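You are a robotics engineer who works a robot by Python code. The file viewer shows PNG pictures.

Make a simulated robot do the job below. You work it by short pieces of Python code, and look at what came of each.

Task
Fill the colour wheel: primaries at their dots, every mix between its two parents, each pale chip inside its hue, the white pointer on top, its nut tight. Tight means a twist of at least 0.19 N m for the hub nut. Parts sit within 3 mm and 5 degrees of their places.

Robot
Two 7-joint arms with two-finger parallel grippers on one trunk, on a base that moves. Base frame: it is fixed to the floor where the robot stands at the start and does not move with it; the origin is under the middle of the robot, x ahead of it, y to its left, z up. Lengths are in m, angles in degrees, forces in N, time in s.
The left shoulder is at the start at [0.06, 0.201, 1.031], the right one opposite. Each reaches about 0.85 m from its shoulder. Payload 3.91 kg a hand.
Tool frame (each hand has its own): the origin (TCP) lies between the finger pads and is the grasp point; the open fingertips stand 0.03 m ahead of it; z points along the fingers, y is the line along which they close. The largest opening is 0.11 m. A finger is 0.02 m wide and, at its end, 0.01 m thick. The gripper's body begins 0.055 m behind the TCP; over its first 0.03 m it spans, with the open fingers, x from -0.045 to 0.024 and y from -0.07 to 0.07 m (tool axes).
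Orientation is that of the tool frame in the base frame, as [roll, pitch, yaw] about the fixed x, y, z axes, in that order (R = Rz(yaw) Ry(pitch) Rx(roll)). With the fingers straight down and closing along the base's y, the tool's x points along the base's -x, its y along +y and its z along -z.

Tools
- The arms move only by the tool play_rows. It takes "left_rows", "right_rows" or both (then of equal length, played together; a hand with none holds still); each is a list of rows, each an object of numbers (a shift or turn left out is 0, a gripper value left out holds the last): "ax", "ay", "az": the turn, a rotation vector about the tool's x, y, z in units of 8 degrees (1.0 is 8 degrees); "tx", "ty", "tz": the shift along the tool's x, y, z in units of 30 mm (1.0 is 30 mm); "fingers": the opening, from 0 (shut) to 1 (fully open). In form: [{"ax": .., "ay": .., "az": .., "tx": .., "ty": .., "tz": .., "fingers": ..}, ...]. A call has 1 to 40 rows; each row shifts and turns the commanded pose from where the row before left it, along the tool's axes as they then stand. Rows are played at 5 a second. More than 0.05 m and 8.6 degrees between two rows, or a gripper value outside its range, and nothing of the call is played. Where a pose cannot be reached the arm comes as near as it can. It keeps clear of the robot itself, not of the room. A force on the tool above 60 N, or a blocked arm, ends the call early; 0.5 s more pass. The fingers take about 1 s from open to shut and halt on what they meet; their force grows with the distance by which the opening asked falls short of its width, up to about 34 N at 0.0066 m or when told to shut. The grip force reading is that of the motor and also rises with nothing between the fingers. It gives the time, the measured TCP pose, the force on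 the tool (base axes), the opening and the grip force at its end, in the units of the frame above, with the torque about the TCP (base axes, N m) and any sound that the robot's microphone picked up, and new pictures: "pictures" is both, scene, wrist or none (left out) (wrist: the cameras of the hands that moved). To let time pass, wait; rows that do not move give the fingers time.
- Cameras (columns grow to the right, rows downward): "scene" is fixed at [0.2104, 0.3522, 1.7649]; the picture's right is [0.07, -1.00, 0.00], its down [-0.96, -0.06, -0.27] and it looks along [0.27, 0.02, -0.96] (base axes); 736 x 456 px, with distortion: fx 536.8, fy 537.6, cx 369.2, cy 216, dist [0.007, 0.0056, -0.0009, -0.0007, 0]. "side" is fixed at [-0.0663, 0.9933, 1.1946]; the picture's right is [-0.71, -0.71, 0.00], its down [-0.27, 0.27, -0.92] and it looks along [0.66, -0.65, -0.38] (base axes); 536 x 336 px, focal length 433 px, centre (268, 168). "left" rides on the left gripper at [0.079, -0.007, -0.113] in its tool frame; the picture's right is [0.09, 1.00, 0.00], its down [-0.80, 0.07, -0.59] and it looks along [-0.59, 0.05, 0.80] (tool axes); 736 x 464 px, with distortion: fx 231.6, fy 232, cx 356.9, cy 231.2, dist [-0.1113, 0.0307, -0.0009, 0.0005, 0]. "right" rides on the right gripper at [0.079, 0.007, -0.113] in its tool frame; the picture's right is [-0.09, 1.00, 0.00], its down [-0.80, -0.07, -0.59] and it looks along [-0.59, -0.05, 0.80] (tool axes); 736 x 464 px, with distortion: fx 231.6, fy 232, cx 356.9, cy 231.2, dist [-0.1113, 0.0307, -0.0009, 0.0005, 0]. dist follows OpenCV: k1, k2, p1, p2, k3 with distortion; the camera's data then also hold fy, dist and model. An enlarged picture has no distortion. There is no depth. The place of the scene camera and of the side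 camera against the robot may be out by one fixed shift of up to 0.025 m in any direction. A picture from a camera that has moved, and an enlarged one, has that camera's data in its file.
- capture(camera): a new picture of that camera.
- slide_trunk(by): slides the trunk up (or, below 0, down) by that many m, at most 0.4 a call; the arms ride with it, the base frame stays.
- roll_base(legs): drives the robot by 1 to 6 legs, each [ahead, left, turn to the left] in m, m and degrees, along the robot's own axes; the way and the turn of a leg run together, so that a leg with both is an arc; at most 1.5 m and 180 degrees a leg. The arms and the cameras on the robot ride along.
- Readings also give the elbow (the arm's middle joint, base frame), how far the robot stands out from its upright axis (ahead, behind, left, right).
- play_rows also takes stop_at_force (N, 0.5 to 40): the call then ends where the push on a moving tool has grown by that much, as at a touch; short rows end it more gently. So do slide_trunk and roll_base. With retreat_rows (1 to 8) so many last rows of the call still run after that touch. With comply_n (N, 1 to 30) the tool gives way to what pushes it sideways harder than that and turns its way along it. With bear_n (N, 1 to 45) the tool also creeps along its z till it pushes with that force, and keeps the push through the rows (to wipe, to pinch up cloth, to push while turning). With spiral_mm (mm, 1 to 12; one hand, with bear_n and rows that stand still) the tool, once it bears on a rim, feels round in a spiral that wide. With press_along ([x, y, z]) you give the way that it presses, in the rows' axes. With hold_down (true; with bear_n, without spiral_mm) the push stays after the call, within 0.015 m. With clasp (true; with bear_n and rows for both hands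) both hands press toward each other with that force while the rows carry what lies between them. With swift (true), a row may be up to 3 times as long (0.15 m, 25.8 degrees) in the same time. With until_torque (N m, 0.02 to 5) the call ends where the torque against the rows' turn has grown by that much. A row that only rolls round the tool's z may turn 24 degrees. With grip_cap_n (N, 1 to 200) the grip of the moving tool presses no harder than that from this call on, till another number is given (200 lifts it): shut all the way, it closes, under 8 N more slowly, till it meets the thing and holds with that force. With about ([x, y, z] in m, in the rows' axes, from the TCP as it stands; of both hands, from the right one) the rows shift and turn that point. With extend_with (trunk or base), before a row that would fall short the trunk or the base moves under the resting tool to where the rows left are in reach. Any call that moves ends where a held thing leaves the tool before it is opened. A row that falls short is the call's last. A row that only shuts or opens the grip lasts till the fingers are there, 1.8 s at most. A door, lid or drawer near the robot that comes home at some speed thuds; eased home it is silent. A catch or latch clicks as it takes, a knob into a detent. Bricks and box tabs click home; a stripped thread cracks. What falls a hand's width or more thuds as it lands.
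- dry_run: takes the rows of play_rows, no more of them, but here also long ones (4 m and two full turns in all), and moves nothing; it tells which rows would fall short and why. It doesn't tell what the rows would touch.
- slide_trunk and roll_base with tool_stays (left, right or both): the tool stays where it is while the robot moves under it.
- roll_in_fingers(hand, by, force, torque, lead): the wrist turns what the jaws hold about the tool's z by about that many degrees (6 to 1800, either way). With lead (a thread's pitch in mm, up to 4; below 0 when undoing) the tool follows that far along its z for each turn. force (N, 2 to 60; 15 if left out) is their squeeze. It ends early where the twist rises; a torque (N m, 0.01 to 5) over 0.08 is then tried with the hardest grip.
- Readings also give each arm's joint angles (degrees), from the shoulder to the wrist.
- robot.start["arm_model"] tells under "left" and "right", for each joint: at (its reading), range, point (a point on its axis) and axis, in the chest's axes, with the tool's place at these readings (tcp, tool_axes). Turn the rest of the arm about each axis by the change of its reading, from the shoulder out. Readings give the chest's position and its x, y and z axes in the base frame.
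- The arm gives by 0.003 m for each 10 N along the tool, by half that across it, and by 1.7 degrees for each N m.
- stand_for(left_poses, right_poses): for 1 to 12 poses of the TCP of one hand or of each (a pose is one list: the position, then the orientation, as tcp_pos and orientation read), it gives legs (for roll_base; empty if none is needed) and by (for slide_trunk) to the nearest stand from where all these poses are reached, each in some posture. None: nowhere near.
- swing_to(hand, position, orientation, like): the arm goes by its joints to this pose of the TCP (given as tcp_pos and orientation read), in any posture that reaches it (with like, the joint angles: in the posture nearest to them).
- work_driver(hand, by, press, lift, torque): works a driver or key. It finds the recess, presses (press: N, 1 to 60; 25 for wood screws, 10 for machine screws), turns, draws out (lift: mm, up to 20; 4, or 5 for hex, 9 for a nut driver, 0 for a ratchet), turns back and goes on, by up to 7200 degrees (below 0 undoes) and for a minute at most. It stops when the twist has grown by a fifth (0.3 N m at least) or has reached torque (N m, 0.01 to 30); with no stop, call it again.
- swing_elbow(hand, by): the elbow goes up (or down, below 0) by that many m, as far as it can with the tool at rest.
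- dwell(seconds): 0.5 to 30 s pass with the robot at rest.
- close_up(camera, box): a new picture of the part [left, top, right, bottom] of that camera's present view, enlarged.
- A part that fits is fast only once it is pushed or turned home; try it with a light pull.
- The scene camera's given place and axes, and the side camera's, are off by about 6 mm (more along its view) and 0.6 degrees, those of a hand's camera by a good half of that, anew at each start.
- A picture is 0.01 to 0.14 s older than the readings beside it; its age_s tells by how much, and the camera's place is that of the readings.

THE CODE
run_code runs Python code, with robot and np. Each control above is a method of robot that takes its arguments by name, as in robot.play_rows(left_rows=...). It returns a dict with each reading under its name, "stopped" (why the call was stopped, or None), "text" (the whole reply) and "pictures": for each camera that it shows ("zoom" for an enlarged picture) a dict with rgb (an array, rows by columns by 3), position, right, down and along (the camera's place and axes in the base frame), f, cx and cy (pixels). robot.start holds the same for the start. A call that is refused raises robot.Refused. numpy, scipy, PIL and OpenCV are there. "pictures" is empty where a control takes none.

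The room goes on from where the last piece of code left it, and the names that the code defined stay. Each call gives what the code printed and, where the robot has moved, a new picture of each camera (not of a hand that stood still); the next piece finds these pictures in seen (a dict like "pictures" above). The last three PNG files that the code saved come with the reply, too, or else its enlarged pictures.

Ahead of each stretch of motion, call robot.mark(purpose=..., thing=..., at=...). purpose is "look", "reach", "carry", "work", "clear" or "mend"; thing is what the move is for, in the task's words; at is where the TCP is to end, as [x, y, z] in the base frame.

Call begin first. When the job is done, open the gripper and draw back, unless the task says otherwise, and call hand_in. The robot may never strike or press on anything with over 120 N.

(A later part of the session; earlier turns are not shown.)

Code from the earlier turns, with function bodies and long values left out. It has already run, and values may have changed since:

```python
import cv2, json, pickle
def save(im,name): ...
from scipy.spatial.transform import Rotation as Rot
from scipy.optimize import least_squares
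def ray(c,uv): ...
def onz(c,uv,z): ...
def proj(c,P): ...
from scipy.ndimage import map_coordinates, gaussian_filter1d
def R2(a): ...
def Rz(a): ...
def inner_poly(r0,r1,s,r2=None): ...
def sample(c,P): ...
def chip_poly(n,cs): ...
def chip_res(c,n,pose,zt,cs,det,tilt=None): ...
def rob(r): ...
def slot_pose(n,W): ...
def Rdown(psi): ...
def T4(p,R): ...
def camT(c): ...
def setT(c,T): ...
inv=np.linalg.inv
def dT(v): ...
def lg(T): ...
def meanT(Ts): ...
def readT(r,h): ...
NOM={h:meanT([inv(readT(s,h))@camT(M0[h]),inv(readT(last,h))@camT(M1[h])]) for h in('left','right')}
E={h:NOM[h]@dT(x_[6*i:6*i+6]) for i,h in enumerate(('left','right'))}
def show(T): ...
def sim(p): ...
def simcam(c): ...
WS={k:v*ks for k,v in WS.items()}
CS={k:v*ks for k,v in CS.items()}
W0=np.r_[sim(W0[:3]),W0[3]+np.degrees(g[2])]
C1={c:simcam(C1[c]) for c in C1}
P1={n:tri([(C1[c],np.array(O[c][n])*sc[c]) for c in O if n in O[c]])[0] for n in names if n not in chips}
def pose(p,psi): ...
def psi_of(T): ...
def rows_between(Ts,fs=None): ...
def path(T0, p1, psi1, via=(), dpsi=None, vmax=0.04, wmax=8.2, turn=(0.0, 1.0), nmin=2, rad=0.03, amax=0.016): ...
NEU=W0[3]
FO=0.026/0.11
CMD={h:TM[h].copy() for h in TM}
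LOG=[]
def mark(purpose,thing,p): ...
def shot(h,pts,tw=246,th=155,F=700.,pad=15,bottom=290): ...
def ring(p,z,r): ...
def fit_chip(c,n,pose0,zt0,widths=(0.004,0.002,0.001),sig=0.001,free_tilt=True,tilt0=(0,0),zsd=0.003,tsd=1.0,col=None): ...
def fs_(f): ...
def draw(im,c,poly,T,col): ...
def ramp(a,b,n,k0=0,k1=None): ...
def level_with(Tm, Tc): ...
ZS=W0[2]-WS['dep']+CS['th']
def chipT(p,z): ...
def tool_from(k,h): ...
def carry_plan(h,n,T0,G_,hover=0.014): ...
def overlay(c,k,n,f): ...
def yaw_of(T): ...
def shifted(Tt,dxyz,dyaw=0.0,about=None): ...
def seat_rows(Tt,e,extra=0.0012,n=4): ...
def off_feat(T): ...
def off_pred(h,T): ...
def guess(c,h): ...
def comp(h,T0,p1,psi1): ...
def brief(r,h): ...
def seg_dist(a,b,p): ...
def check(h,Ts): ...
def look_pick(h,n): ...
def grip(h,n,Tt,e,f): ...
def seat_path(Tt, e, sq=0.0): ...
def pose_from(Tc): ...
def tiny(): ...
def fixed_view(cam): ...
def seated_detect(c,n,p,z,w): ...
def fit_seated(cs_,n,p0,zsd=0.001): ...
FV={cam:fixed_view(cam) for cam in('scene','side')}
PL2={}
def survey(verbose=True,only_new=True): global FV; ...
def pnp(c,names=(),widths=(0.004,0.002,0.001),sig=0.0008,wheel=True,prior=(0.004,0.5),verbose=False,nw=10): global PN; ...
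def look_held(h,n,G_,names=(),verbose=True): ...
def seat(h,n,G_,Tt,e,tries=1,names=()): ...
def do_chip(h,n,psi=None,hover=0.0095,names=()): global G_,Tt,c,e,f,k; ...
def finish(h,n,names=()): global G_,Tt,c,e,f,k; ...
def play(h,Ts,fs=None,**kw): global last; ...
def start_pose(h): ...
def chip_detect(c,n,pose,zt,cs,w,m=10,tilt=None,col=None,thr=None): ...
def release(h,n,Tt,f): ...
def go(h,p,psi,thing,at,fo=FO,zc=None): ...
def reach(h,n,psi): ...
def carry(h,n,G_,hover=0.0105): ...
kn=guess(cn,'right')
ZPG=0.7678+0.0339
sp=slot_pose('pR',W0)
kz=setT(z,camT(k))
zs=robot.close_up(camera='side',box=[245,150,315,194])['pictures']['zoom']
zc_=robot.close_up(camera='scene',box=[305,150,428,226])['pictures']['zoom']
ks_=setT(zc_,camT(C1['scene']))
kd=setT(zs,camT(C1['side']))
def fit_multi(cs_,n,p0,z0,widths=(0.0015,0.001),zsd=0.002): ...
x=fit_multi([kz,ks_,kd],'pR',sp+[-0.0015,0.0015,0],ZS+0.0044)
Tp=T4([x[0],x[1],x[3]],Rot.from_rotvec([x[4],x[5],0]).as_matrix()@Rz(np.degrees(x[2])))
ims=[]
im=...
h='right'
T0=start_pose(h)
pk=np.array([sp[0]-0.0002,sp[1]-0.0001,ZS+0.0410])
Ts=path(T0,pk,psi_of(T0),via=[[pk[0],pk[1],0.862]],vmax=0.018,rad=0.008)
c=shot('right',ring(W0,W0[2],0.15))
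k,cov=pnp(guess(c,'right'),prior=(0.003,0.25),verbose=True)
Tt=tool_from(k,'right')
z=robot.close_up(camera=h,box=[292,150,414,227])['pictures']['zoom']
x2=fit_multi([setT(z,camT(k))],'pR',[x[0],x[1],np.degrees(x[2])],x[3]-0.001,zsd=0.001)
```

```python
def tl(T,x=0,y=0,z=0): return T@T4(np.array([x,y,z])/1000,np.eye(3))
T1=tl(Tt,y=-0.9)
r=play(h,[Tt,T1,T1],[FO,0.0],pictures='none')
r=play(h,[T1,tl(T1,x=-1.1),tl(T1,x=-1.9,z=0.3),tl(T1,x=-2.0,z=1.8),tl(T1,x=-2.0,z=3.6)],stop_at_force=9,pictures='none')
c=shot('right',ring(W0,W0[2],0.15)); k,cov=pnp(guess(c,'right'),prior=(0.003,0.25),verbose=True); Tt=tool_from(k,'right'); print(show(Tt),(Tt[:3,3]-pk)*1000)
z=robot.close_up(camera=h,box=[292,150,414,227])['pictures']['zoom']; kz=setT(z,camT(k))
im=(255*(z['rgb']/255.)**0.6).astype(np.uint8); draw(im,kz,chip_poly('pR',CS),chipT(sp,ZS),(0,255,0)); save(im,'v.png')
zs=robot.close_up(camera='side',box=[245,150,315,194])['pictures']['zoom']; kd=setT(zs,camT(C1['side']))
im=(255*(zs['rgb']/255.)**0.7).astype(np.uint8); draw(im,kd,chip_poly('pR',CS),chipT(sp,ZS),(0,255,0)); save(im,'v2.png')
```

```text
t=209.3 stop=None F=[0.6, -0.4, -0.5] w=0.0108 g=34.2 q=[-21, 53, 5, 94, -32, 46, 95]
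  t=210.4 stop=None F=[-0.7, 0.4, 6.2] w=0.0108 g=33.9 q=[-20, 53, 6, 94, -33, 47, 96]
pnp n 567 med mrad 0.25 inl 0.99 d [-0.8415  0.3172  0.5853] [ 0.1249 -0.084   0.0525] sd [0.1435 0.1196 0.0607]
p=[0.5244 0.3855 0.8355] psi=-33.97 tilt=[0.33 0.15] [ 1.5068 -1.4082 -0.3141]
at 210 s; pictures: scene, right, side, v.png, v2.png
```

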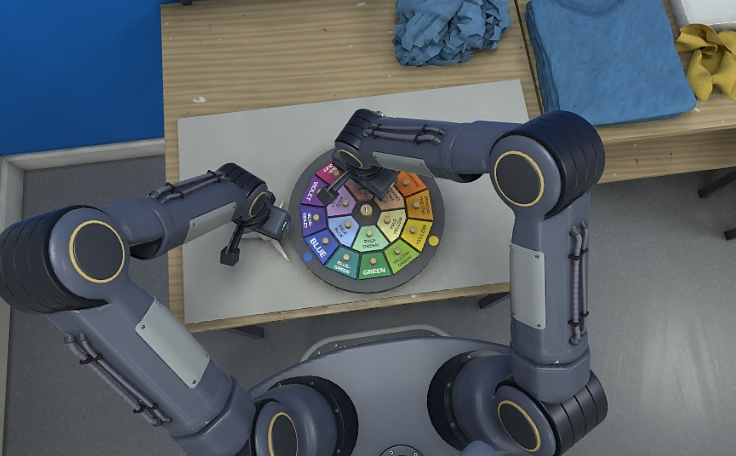

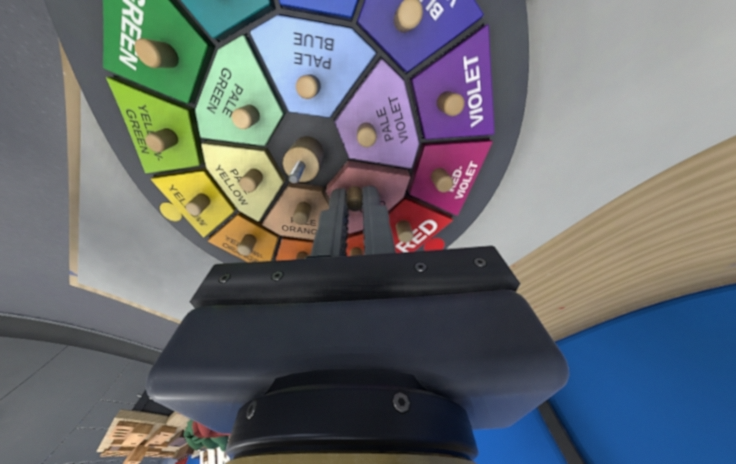

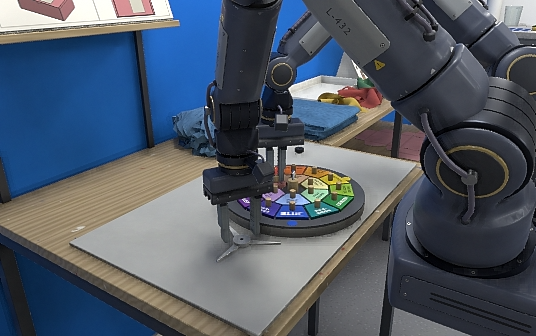

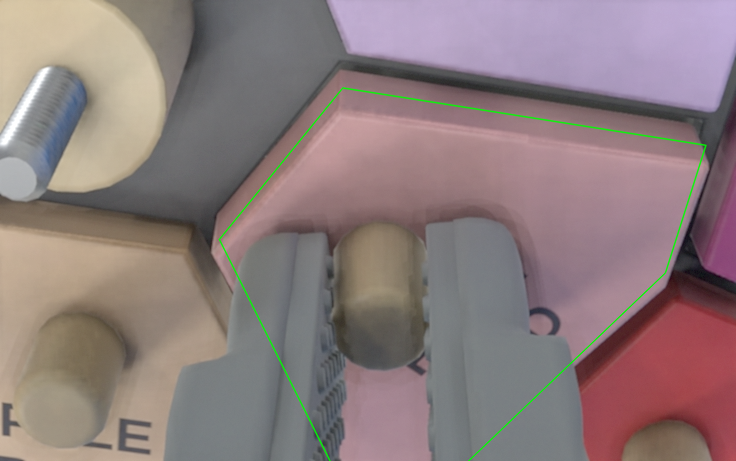

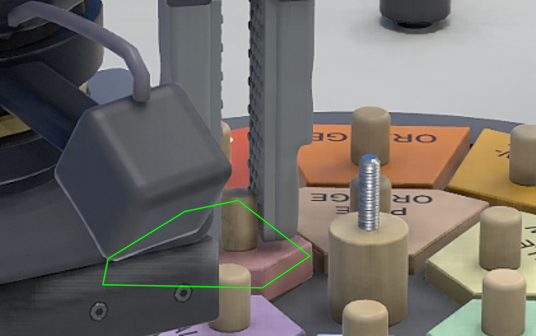

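```python
zc_=robot.close_up(camera='scene',box=[305,150,428,226])['pictures']['zoom']; ks_=setT(zc_,camT(C1['scene']))
x=fit_multi([kz,ks_,kd],'pR',sp+[-0.0010,-0.0004,0],ZS+0.0032,zsd=0.001)
Tp=T4([x[0],x[1],x[3]],Rot.from_rotvec([x[4],x[5],0]).as_matrix()@Rz(np.degrees(x[2])))
print((x[:2]-sp[:2])*1000,np.degrees(x[2])-sp[2],(x[3]-ZS)*1000,np.degrees(x[4:]),'bottom',((Tp@[0,0,-0.0103,1])[:2]-sp[:2])*1000)
pk_=inner_poly(WS['i0'],WS['i1'],WS['s'])
ims=[]
for cc_,box in((kz,(180,30,730,330)),(ks_,(210,170,450,320))):
    l,t,r_,b=box; sc2=1100/(r_-l)
    im=cv2.resize((255*(cc_['rgb'][t:b,l:r_]/255.)**0.6).astype(np.uint8),None,fx=sc2,fy=sc2,interpolation=cv2.INTER_CUBIC)
    c2=dict(cc_); c2.update(f=cc_['f']*sc2,cx=(cc_['cx']-l+0.5)*sc2-0.5,cy=(cc_['cy']-t+0.5)*sc2-0.5)
    draw(im,c2,pk_,T4(W0[:3],Rz(W0[3])),(0,255,255)); draw(im,c2,chip_poly('pR',CS),Tp,(0,255,0)); ims.append(im[:,:1099])
save(np.vstack(ims),'v.png')
```

```text
[47, 42, 14] 0.07672970231422571 0.941747572815534
[-0.288 -0.385] -0.3057644739101253 4.124868737273024 [1.4958 2.8069] bottom [-0.7923 -0.1162]
at 210 s; pictures: v.png
```

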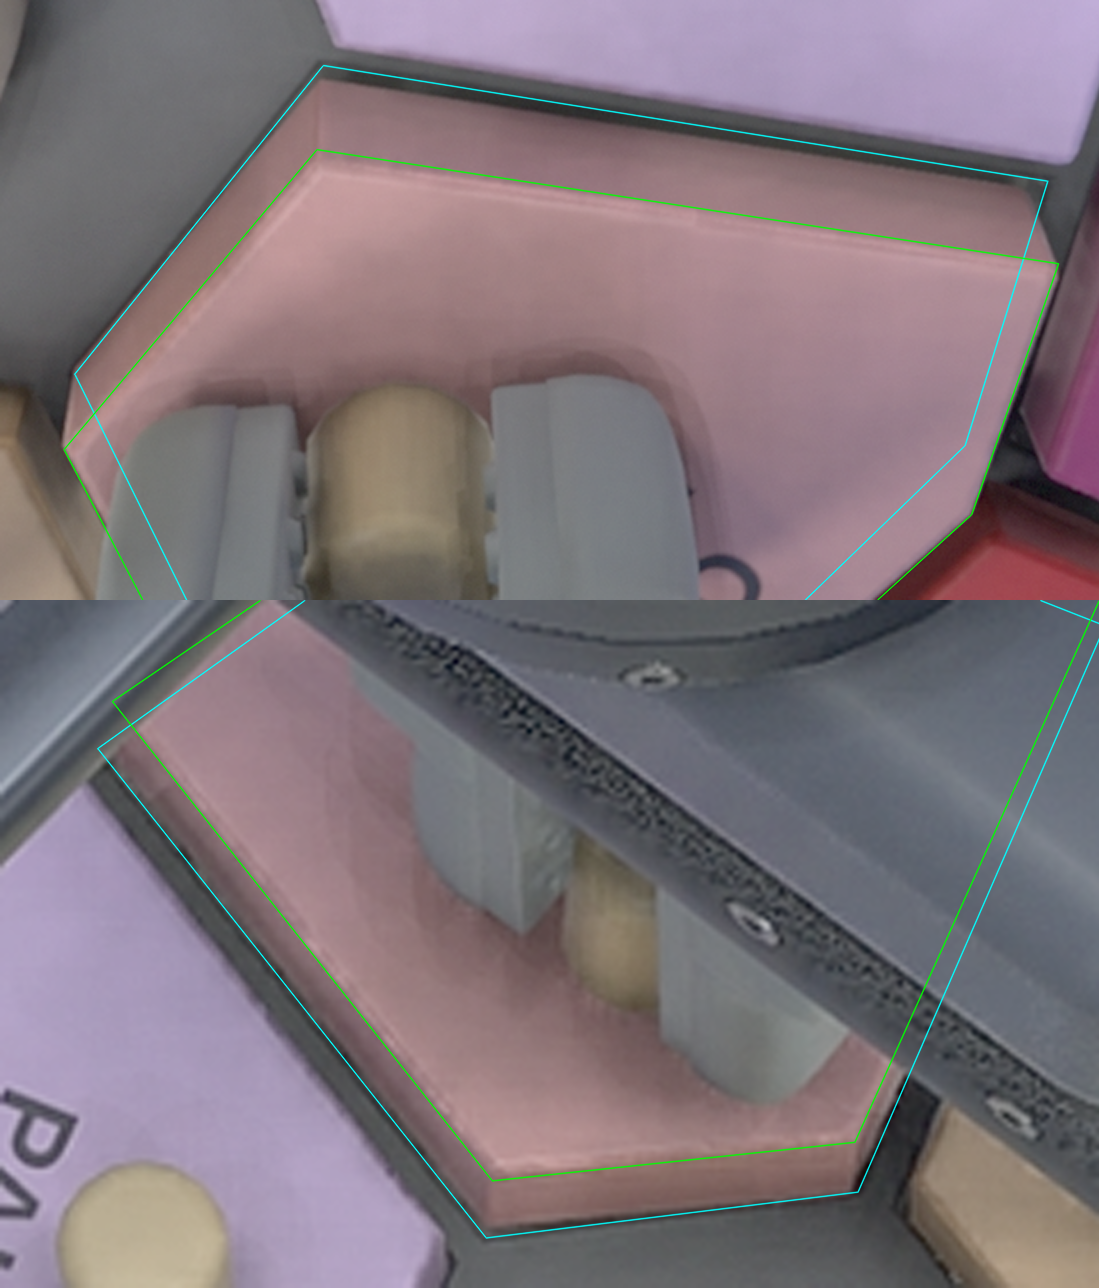

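```python
sq=0.0028
Ts=[shifted(Tt,[0,0,-sq])]+[shifted(Tt,np.array(v)/1000) for v in[(0.5,0.2,0.2),(1.15,0.45,0.2),(1.15,0.45,-2.0),(1.15,0.45,-4.0),(1.15,0.45,-6.0)]]
r=play(h,Ts,stop_at_force=10,pictures='none')
c=shot('right',ring(W0,W0[2],0.15)); k,cov=pnp(guess(c,'right'),prior=(0.003,0.25),verbose=True); Tt=tool_from(k,'right'); print(show(Tt),(Tt[:3,3]-pk)*1000)
z=robot.close_up(camera=h,box=[292,150,414,227])['pictures']['zoom']; kz=setT(z,camT(k))
im=(255*(z['rgb']/255.)**0.6).astype(np.uint8); draw(im,kz,chip_poly('pR',CS),chipT(sp,ZS),(0,255,0)); save(im,'v.png')
zs=robot.close_up(camera='side',box=[245,150,315,194])['pictures']['zoom']; kd=setT(zs,camT(C1['side']))
im=(255*(zs['rgb']/255.)**0.7).astype(np.uint8); draw(im,kd,chip_poly('pR',CS),chipT(sp,ZS),(0,255,0)); save(im,'v2.png')
```

```text
t=211.7 stop=None F=[-3.6, -0.5, 9.2] w=0.0108 g=33.6 q=[-20, 54, 6, 93, -33, 46, 96]
pnp n 561 med mrad 0.24 inl 0.99 d [-1.2764 -0.6228 -0.1131] [ 0.0615 -0.0776  0.1269] sd [0.1409 0.1157 0.0589]
p=[0.5245 0.3859 0.8315] psi=-33.88 tilt=[0.05 0.19] [ 1.6072 -1.0675 -4.3489]
at 212 s; pictures: scene, right, side, v.png, v2.png
```

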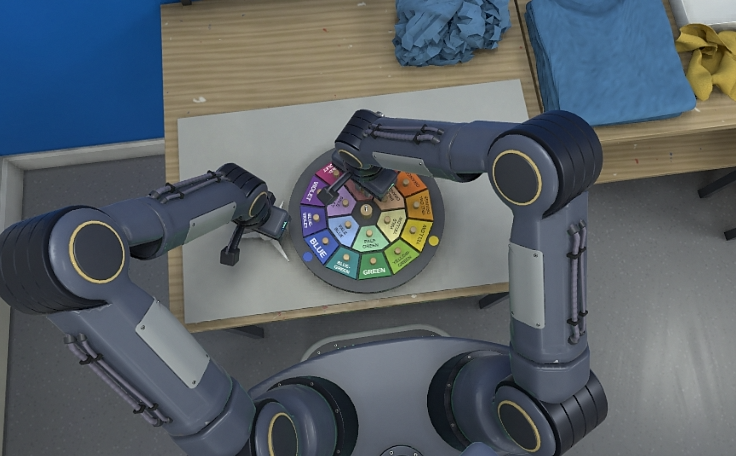

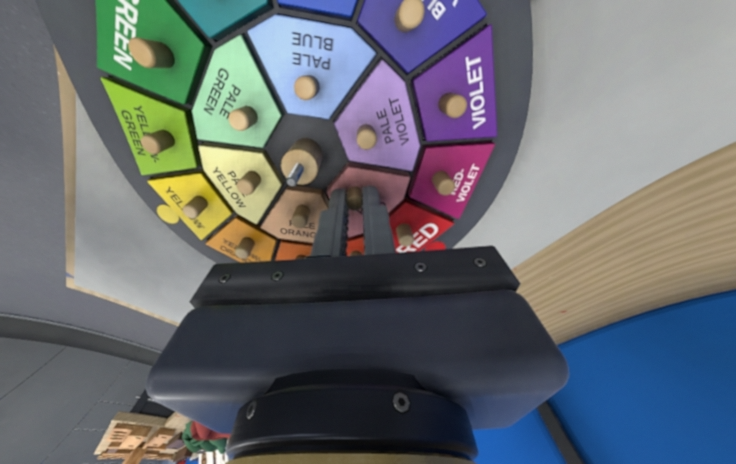

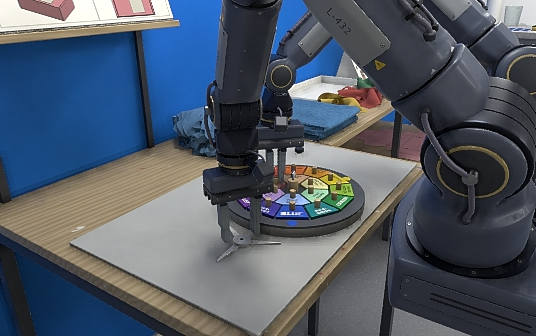

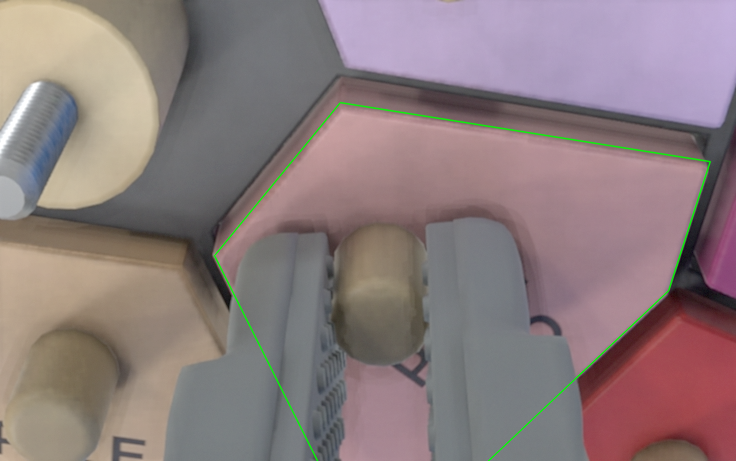

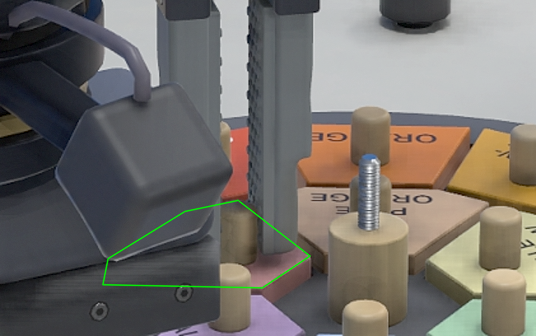

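```python
f=dict(pose=sp.copy()); release('right','pR',Tt,f)
def off_fit(h):
    L=[l for l in LOG if l[0]==h]
    A=np.vstack([off_feat(l[2]@inv(E[h])) for l in L]); b=np.concatenate([(l[2]@inv(E[h]))[:3,3]-(l[1]@inv(NOM[h]))[:3,3] for l in L])
    pr=np.array([3,3,3,3,3]+[1]*6)*1e-3; H=A.T@A/0.0008**2+np.diag(1/pr**2)
    x=np.linalg.solve(H,A.T@b/0.0008**2); return x*1000,np.sqrt(np.diag(inv(H)))*1000,np.std(A@x-b)*1000
for hh in E: print(hh,*[np.round(v,2) for v in off_fit(hh)])
nc=np.array([(384,148),(456,137),(517,169),(550,236),(546,311),(507,376),(448,418),(384,427),(328,401),(290,344),(288,270),(323,196)])
q=onz(kn,nc,0.7775)[:,:2]; qc=q.mean(0); ang=np.degrees(np.arctan2(*(q-qc).T[::-1]))
av=np.degrees(np.angle(np.mean(np.exp(1j*np.radians(ang*12)))))/12
print('nut',qc,P1['nut'],'corner radius',np.linalg.norm(q-qc,axis=1).mean(),'corner angle',av,'flat normal',av+15)
# thread pitch from the side picture
zs=robot.close_up(camera='side',box=[270,158,315,186])['pictures']['zoom']; kd=setT(zs,camT(C1['side']))
v=np.array(kd['position'][:2])-W0[:2]; v/=np.linalg.norm(v); zz=np.arange(0.818,0.834,0.00005)
pr=sum(sample(kd,np.c_[np.tile(W0[:2]+0.003*(R2(a)@v),(len(zz),1)),zz])[0].mean(1) for a in(-20,0,20)); pr-=gaussian_filter1d(pr,20)
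ps=np.arange(0.0006,0.003,0.00001); sp_=[abs(np.sum(pr*np.exp(2j*np.pi*zz/p))) for p in ps]; print('pitch',ps[np.argmax(sp_)])
save(zs['rgb'],'v.png')
```

```text
t=213.0 stop=None F=[0.3, 0.0, 0.0] w=0.0255 g=0.1 q=[-21, 49, 7, 93, -30, 52, 94]
left [ 2.11 -0.98 -0.46 -1.96 -0.33  0.21 -0.09  0.49  0.44 -0.   -0.35] [0.27 0.27 0.17 0.26 0.26 0.32 0.27 0.32 0.27 0.31 0.26] 0.58
right [ 2.46 -0.6  -0.32 -2.09  0.69  0.4  -0.2  -0.04  0.4   0.13 -0.19] [0.17 0.17 0.14 0.15 0.15 0.3  0.22 0.3  0.22 0.3  0.22] 0.58
nut [0.6684 0.1445] [0.6686 0.1447 0.7779] corner radius 0.012960834406734997 corner angle 8.505326482791329 flat normal 23.50532648279133
pitch 0.001010000000000001
at 213 s; pictures: scene, right, side, v.png
```

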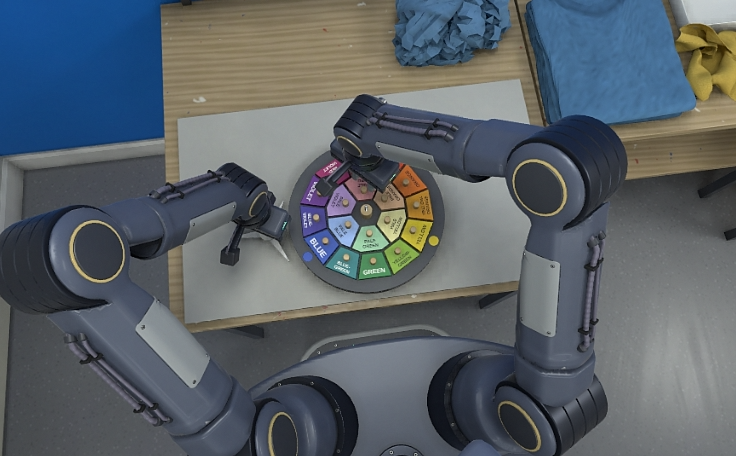

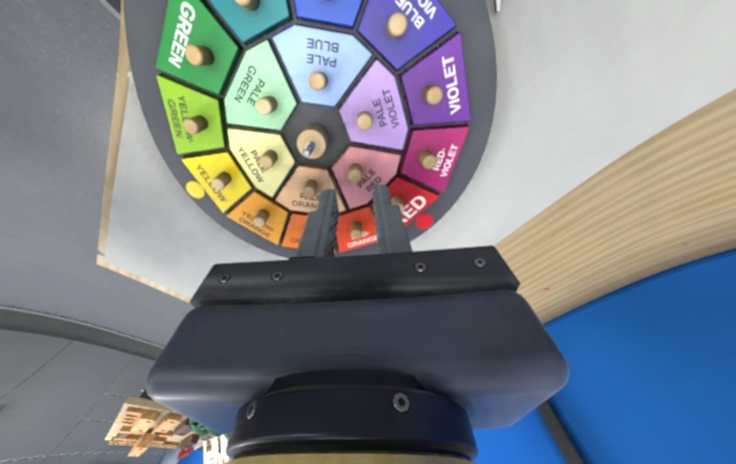

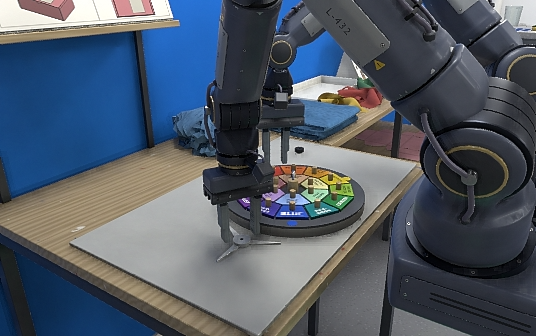

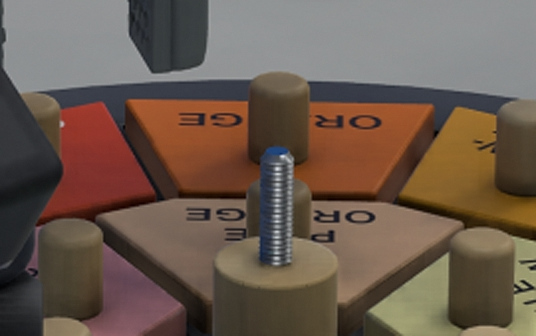

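```python
AX={'left':np.array([-0.0020,0.0,0]),'right':np.array([-0.0021,-0.0003,0])}   # the wrist's axis in my tool frame
ZNG=0.7638+0.003+0.0339
pn=np.r_[0.6685,0.1446,ZNG]-Rdown(53.5)@AX['right']
go('right',pn+[0,0,0.016],53.5-NEU,'hub nut',pn,fo=0.039/0.11)
PL2.pop('pO',None); survey()
h='left'
c=shot('left',ring(W0,W0[2],0.14)+ring(P1['ph'],0.768,0.075)); k,cov=pnp(guess(c,'left'),prior=(0.003,0.25),verbose=True); Tt=tool_from(k,'left'); print(show(Tt))
def circ_pts(cx,cy,z,r,n=72,a0=0,a1=360):
    a=np.radians(np.linspace(a0,a1,n,endpoint=False)); N=np.c_[np.cos(a),np.sin(a),0*a]; return np.array([cx,cy,z])+r*N,N
def drawc(im,c,p,r,col):
    uv=proj(c,circ_pts(*p,r)[0]); cv2.polylines(im,[np.round(uv*16).astype(np.int32)],True,col,1,cv2.LINE_AA,4)
z=robot.close_up(camera='left',box=[296,156,418,233])['pictures']['zoom']; kz=setT(z,camT(k))
im=(255*(z['rgb']/255.)**0.7).astype(np.uint8); drawc(im,kz,P1['ph'],0.016,(255,0,0)); drawc(im,kz,P1['ph'],0.0035,(255,0,0)); save(im,'v.png')
save(FV['scene']['rgb'][::1,::1],'v2.png')
print(Tt[:3,:3].T@(P1['ph']-Tt[:3,3])*1000)
```

```text
t=217.7 stop=None F=[0.3, 0.2, 0.5] w=0.0394 g=0.0 q=[22, 52, 23, 80, -47, 57, -20]
  survey pO [ 0.04 -0.43] yaw -0.09 z -0.02 vs in-hand [-0.18 -0.31] 57 0.02 [0.34 0.06 3.44 0.92] True
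  survey pR [ 0.3  -0.35] yaw -0.23 z -0.06 vs in-hand [ 0.3  -0.35] 55 0.03 [0.12 0.18 6.01 0.19] True
pnp n 140 med mrad 0.12 inl 1.0 d [-0.5598 -0.567  -0.0102] [ 0.0156 -0.0476  0.0052] sd [0.5089 0.3407 0.4642]
p=[0.4349 0.5662 0.812 ] psi=-18.60 tilt=[-0.01 -0.2 ]
[ 0.4422 -0.3574 39.2114]
at 218 s; pictures: scene, right, side, v.png, v2.png
```

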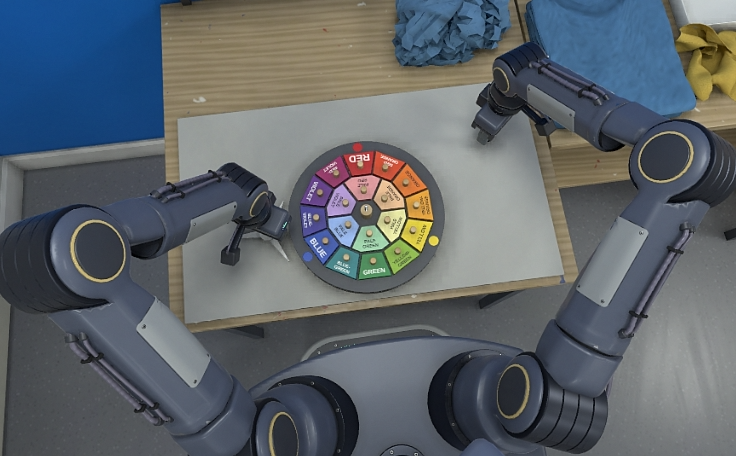

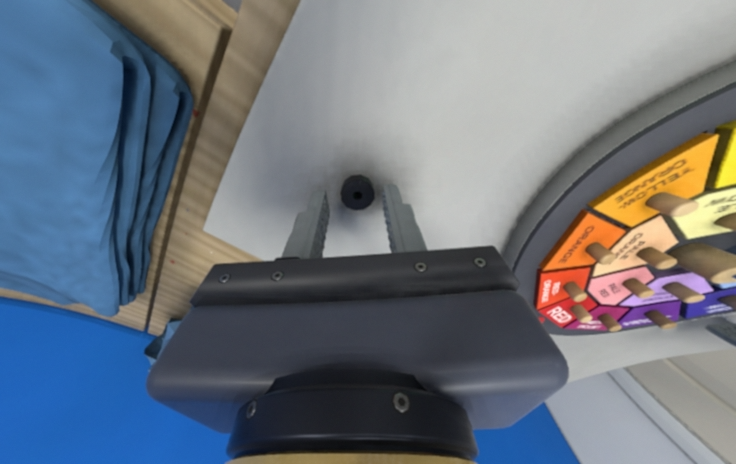

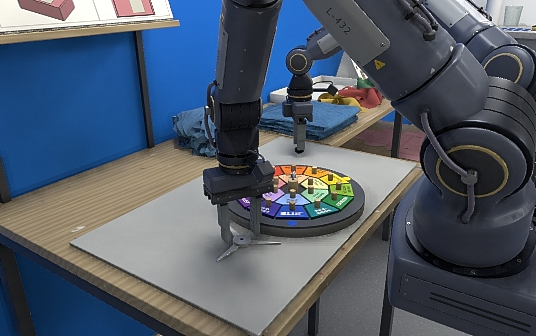

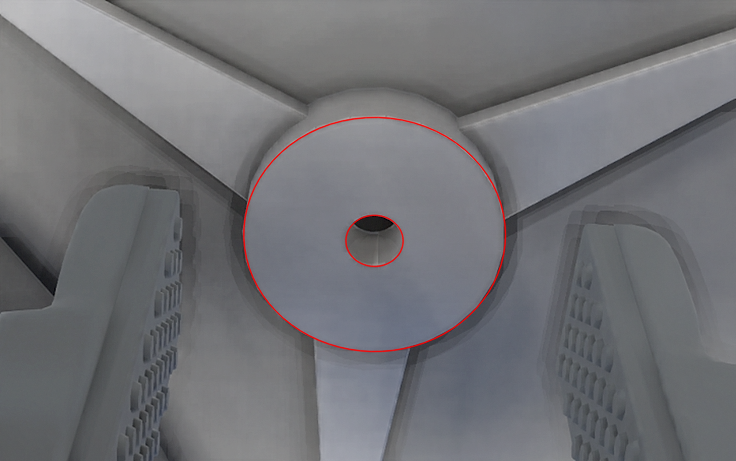

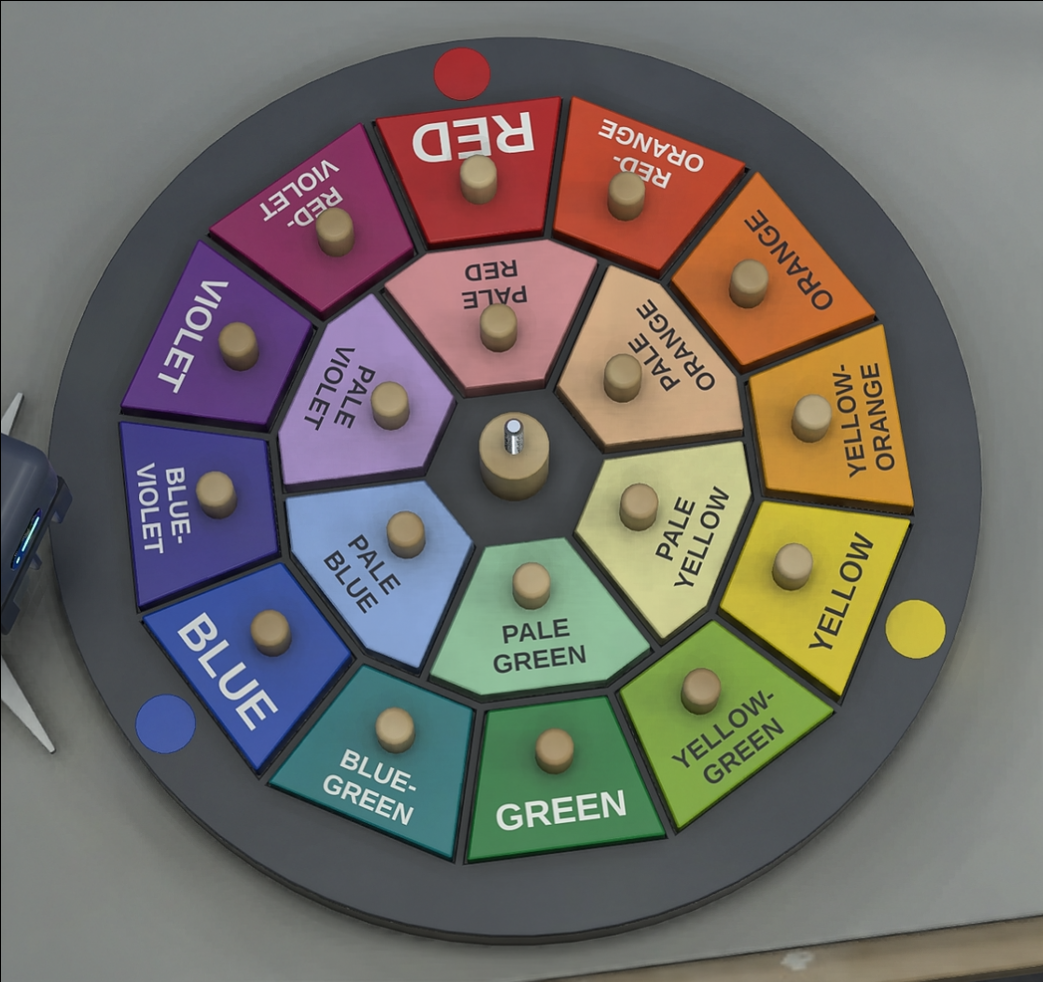

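```python
h='left'
mark('reach','white pointer',[*P1['ph'][:2],ZPG])
Ts=[Tt,tl(Tt,1.6,-0.2,4),tl(Tt,2.4,-0.3,8),tl(Tt,2.4,-0.3,10.3),tl(Tt,2.4,-0.3,10.3)]
r=play(h,Ts,[0.046/0.11,0.043/0.11,0.041/0.11,0.0],pictures='none')
c=shot('left',ring(W0,W0[2],0.14)+ring(P1['ph'],0.768,0.075)); k,cov=pnp(guess(c,'left'),prior=(0.003,0.25),verbose=True); Tt=tool_from(k,'left'); print(show(Tt))
z=robot.close_up(camera='left',box=[296,156,418,233])['pictures']['zoom']; kz=setT(z,camT(k))
im=(255*(z['rgb']/255.)**0.7).astype(np.uint8); drawc(im,kz,P1['ph'],0.016,(255,0,0)); drawc(im,kz,P1['ph'],0.0035,(255,0,0)); save(im,'v.png')
zs=robot.close_up(camera='side',box=[205,215,295,271])['pictures']['zoom']; save(zs['rgb'],'v2.png')
print(Tt[:3,:3].T@(P1['ph']-Tt[:3,3])*1000)
```

```text
t=219.2 stop=None F=[-0.5, 0.6, 2.5] w=0.0297 g=33.6 q=[3, 41, 5, 114, -46, 34, 10]
pnp n 119 med mrad 0.11 inl 0.99 d [-1.008   0.27    0.2422] [ 0.0948  0.0347 -0.0745] sd [0.5169 0.4215 0.4596]
p=[0.4323 0.5665 0.802 ] psi=-18.59 tilt=[-0.18 -0.07]
[-2.19    0.1334 29.195 ]
at 219 s; pictures: scene, left, side, v.png, v2.png
```

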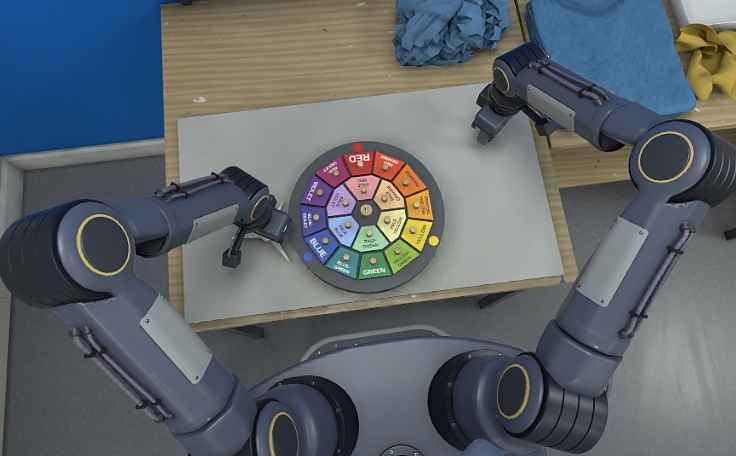

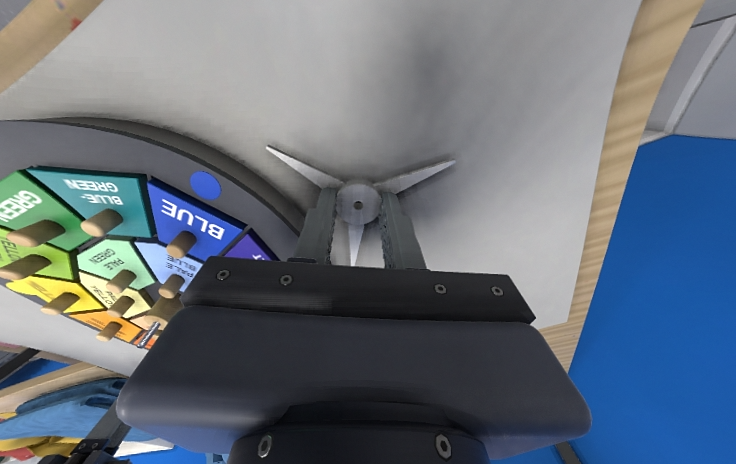

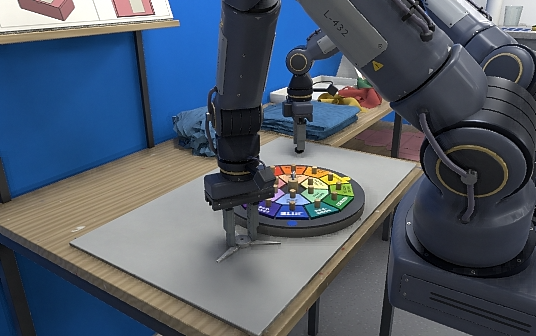

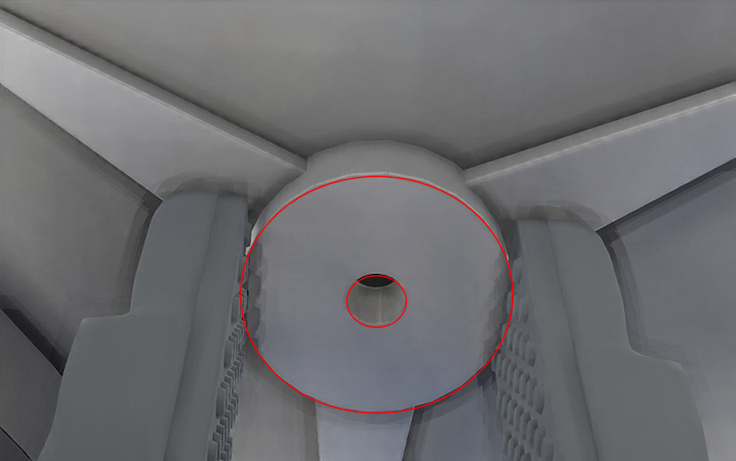

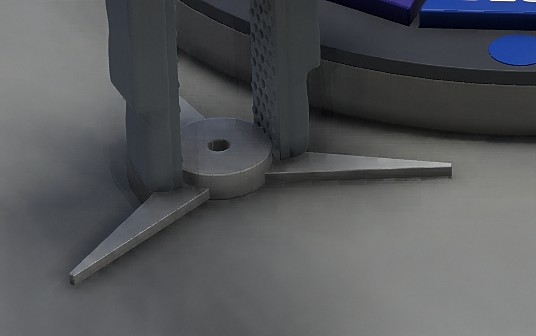

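```python
def z_on_axis(c,uv):
    d=ray(c,uv)[0]; p=np.array(c['position']); t=(W0[:2]-p[:2])@d[:2]/(d[:2]@d[:2]); q=p+t*d; return q[2],(q[:2]-W0[:2])*1000
print('stud',z_on_axis(kd,(277,152)),'post',z_on_axis(kd,(276,259)))
ZST=0.8355; ZPOST=0.8146; HP=0.0089
GP=np.array([-0.0020,0.0001,0.0292])
arms=[yaw for yaw in (np.degrees(np.arctan2(*(P1[a_][:2]-P1['ph'][:2])[::-1])) for a_ in('pA','pB','pC'))]; print(arms)
turn=np.mean([ (W0[3]-a_)%120 for a_ in arms]); print('turn',turn)
CMD[h]=shifted(Tt,[0,0,-0.0004]); T0=start_pose(h); psi1=psi_of(T0)+turn
pt=np.array([W0[0],W0[1],ZST+0.004+HP])-Rdown(psi1)@GP; p1=comp(h,T0,pt,psi1)
Ts=path(T0,p1,psi1,via=[[*T0[:2,3],pt[2]+0.006],[*p1[:2],pt[2]+0.018]],turn=(0.25,0.85),rad=0.02,vmax=0.03)
check(h,Ts); mark('carry','white pointer',pt-[0,0,ZST+0.004-ZPOST])
r=play(h,Ts,pictures='none'); CMD[h]=pose(pt,psi1)
def look_ptr(h='left'):
    c=shot(h,ring(W0,W0[2],0.15)); k,cov=pnp(guess(c,h),prior=(0.003,0.25),verbose=True); Tt=tool_from(k,h)
    ph=(Tt@np.r_[GP,1])[:3]; print(show(Tt),'hole off',((ph[:2]-W0[:2])*1000).round(2),'bottom over stud',round((ph[2]-HP-ZST)*1000,2),'over post',round((ph[2]-HP-ZPOST)*1000,2))
    z=robot.close_up(camera=h,box=[296,156,418,233])['pictures']['zoom']; kz=setT(z,camT(k))
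    im=(255*(z['rgb']/255.)**0.7).astype(np.uint8); drawc(im,kz,ph,0.016,(255,0,0)); drawc(im,kz,ph,0.0035,(255,0,0)); save(im,'v.png')
    zs=robot.close_up(camera='side',box=[258,145,328,189])['pictures']['zoom']; kd=setT(zs,camT(C1['side']))
    im=(255*(zs['rgb']/255.)**0.7).astype(np.uint8); drawc(im,kd,ph,0.016,(255,0,0)); drawc(im,kd,ph,0.0035,(255,0,0)); save(im,'v2.png')
    return k,Tt,ph
k,Tt,ph=look_ptr()
```

```text
stud (np.float64(0.8356246043200388), array([-0.0821, -0.0734])) post (np.float64(0.8150921068850641), array([-0.1629, -0.1457]))
[np.float64(-18.456813459207698), np.float64(101.74213623670626), np.float64(-138.5923039992504)]
turn 29.974658138039544
  t=221.9 stop=None F=[-0.5, -0.1, -0.2] w=0.0297 g=33.8 q=[-24, 46, 8, 101, -31, 49, 53]
pnp n 717 med mrad 0.21 inl 1.0 d [-0.2812 -0.2183 -1.4976] [ 0.0284 -0.1099 -0.0088] sd [0.1517 0.1345 0.0728]
p=[0.4789 0.379  0.8774] psi=11.30 tilt=[-0.08 -0.34] hole off [0.1  0.97] bottom over stud 3.81 over post 24.71
at 222 s; pictures: scene, left, side, v.png, v2.png
```

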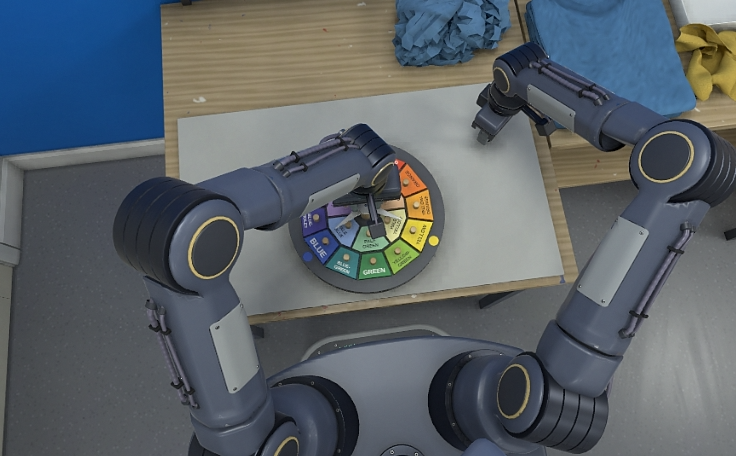

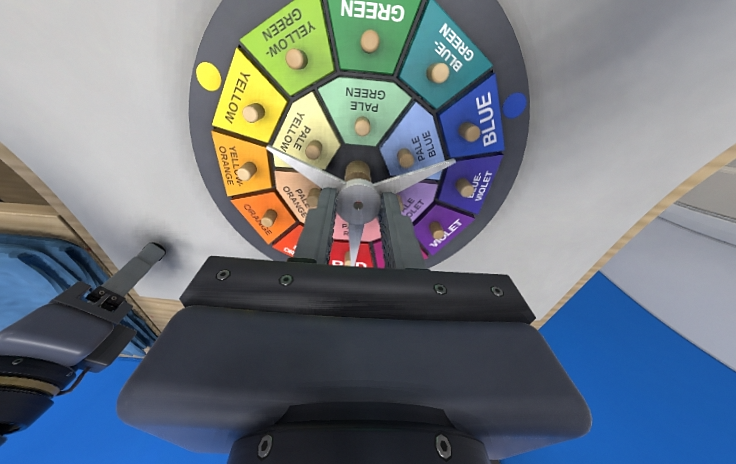

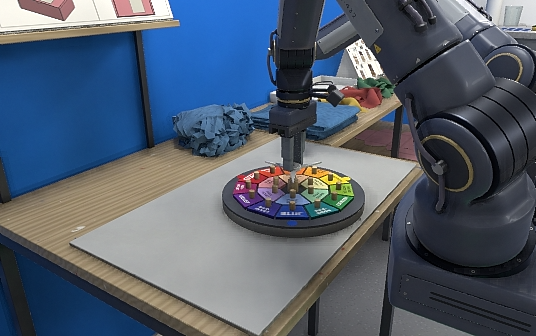

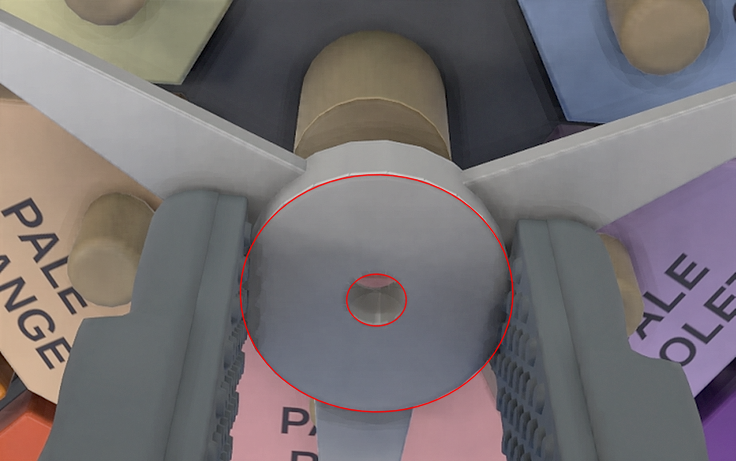

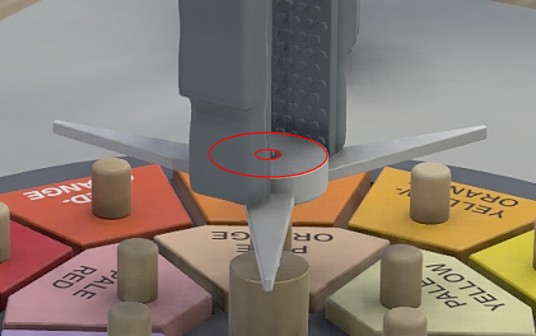

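```python
ex=np.r_[W0[:2]-ph[:2],0]+[-0.0001,0,0]
Ts=[Tt]+[shifted(Tt,ex+[0,0,-z/1000],0.2) for z in(1.2,3.2,5.4,8,12,16.5,20.5,23.2,25.4)]
r=play(h,Ts,stop_at_force=5,pictures='none')
k,Tt,ph=look_ptr()
```

```text
t=223.4 stop=touch in row 5  F=[-0.4, 1.0, 1.6] w=0.0297 g=33.9 q=[-25, 46, 8, 100, -31, 48, 53]
pnp n 716 med mrad 0.22 inl 1.0 d [0.2594 1.6211 0.4536] [ 0.1074 -0.2399 -0.0743] sd [0.1494 0.1307 0.0715]
p=[0.4791 0.3767 0.8741] psi=11.22 tilt=[-0.05 -0.34] hole off [ 0.34 -1.31] bottom over stud 0.51 over post 21.41
at 223 s; pictures: scene, left, side, v.png, v2.png
```

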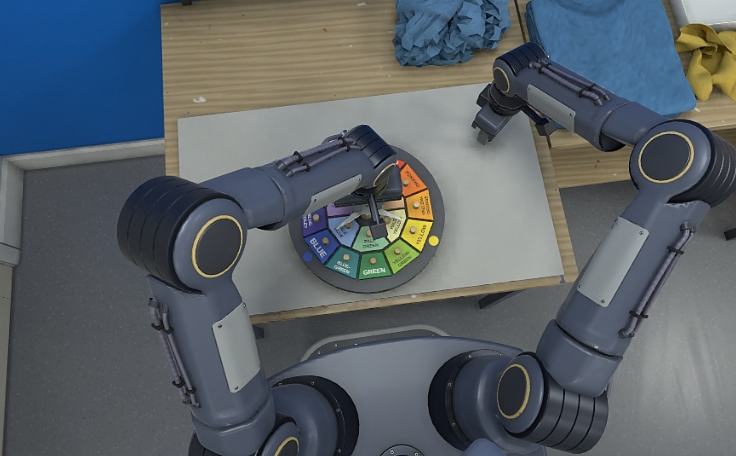

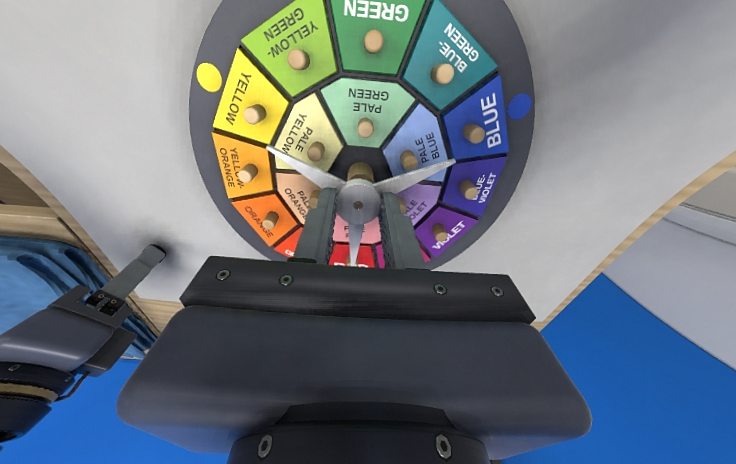

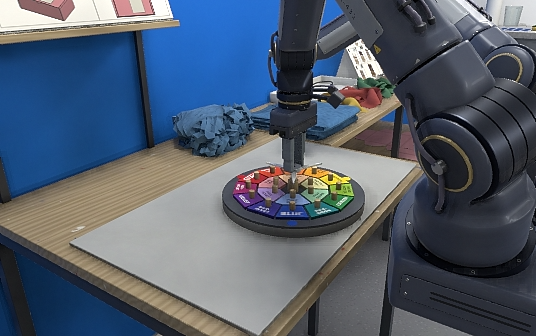

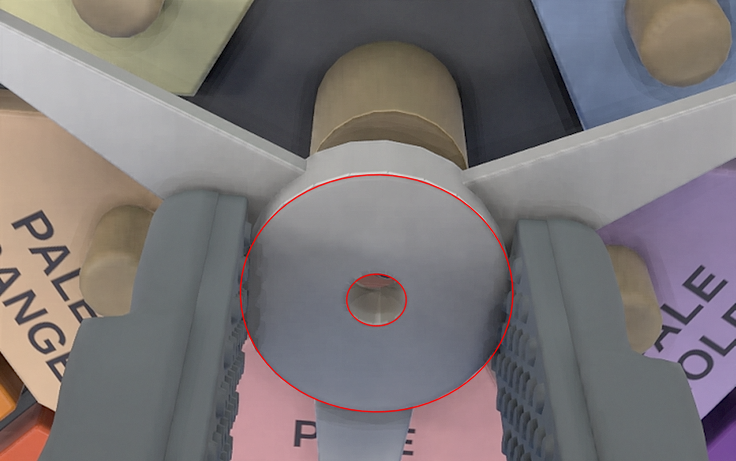

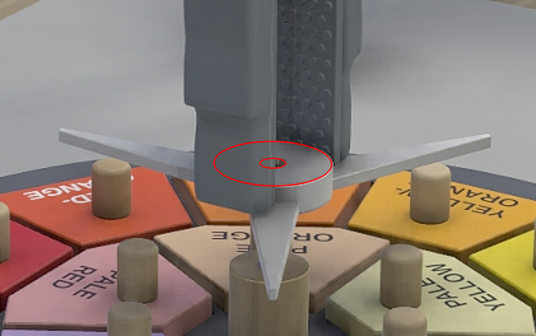

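```python
Ts=[Tt]+[shifted(Tt,np.array(v)/1000) for v in[(-0.2,0.6,0.2),(-0.35,1.1,0.0),(-0.35,1.3,-0.8),(-0.35,1.3,-2.0),(-0.35,1.3,-3.4)]]
r=play(h,Ts,stop_at_force=7,pictures='none')
k,Tt,ph=look_ptr(); tiny(); 
import glob
```

```text
t=224.7 stop=None F=[1.0, -0.3, -0.3] w=0.0297 g=33.9 q=[-25, 46, 8, 101, -31, 48, 54]
pnp n 719 med mrad 0.22 inl 1.0 d [-0.5419  2.0208 -0.4886] [ 0.0562  0.0026 -0.0947] sd [0.1441 0.1263 0.0697]
p=[0.4781 0.3782 0.8707] psi=11.23 tilt=[-0.07 -0.32] hole off [-0.62  0.15] bottom over stud -2.87 over post 18.03
at 225 s; pictures: scene, left, side, v2.png, v.png
```

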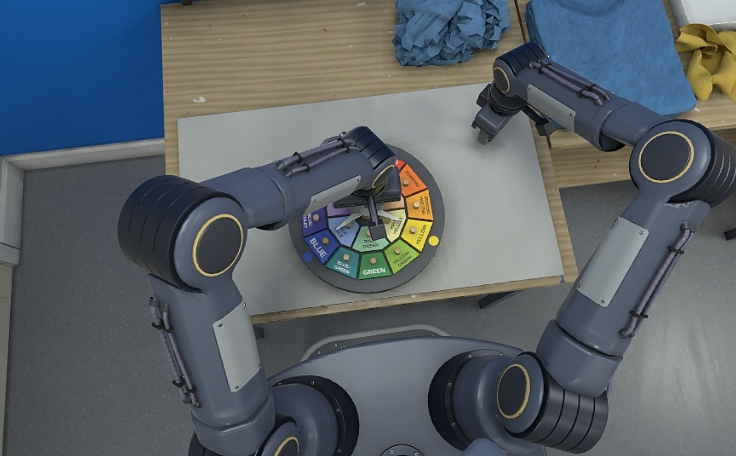

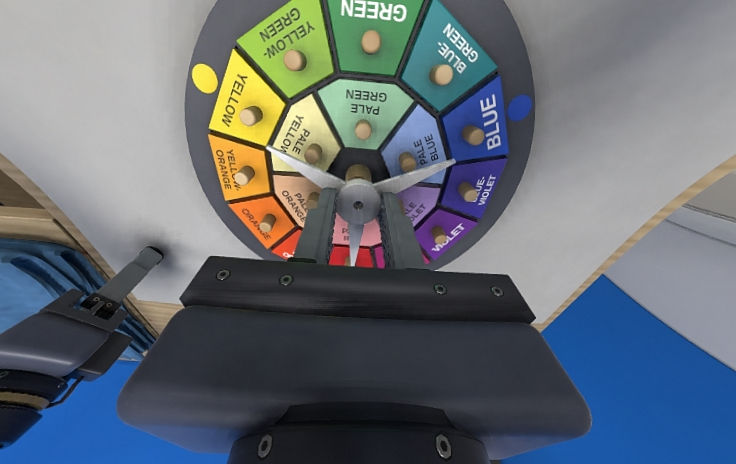

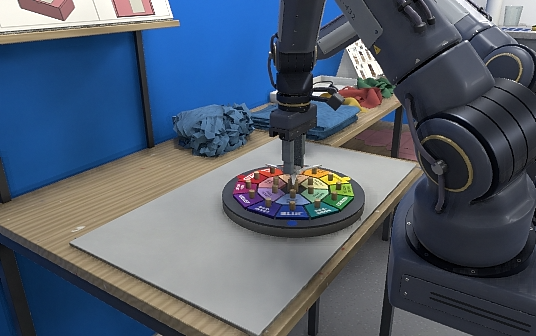

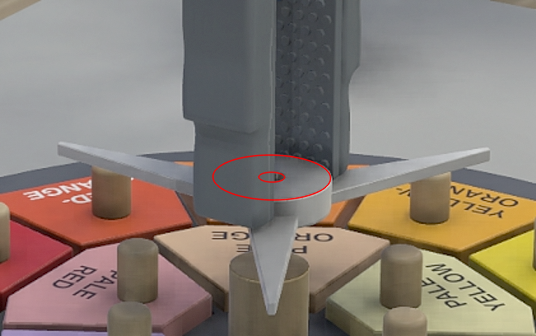

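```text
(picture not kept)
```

```python
Ts=[Tt]+[shifted(Tt,np.array([0.5,-0.1,-z])/1000) for z in(3,7.5,12,15,17,18.6)]
r=play(h,Ts,stop_at_force=7,pictures='none')
k,Tt,ph=look_ptr()
```

```text
t=226.2 stop=None F=[0.4, 0.6, 2.3] w=0.0297 g=34.2 q=[-25, 49, 7, 101, -32, 45, 54]
pnp n 691 med mrad 0.24 inl 1.0 d [-1.3625 -0.7024 -0.1564] [-0.0098 -0.0498 -0.0351] sd [0.1204 0.1065 0.0612]
p=[0.4789 0.3775 0.8531] psi=11.25 tilt=[-0.1  -0.27] hole off [ 0.1 -0.5] bottom over stud -20.54 over post 0.36
at 226 s; pictures: scene, left, side, v.png, v2.png
```

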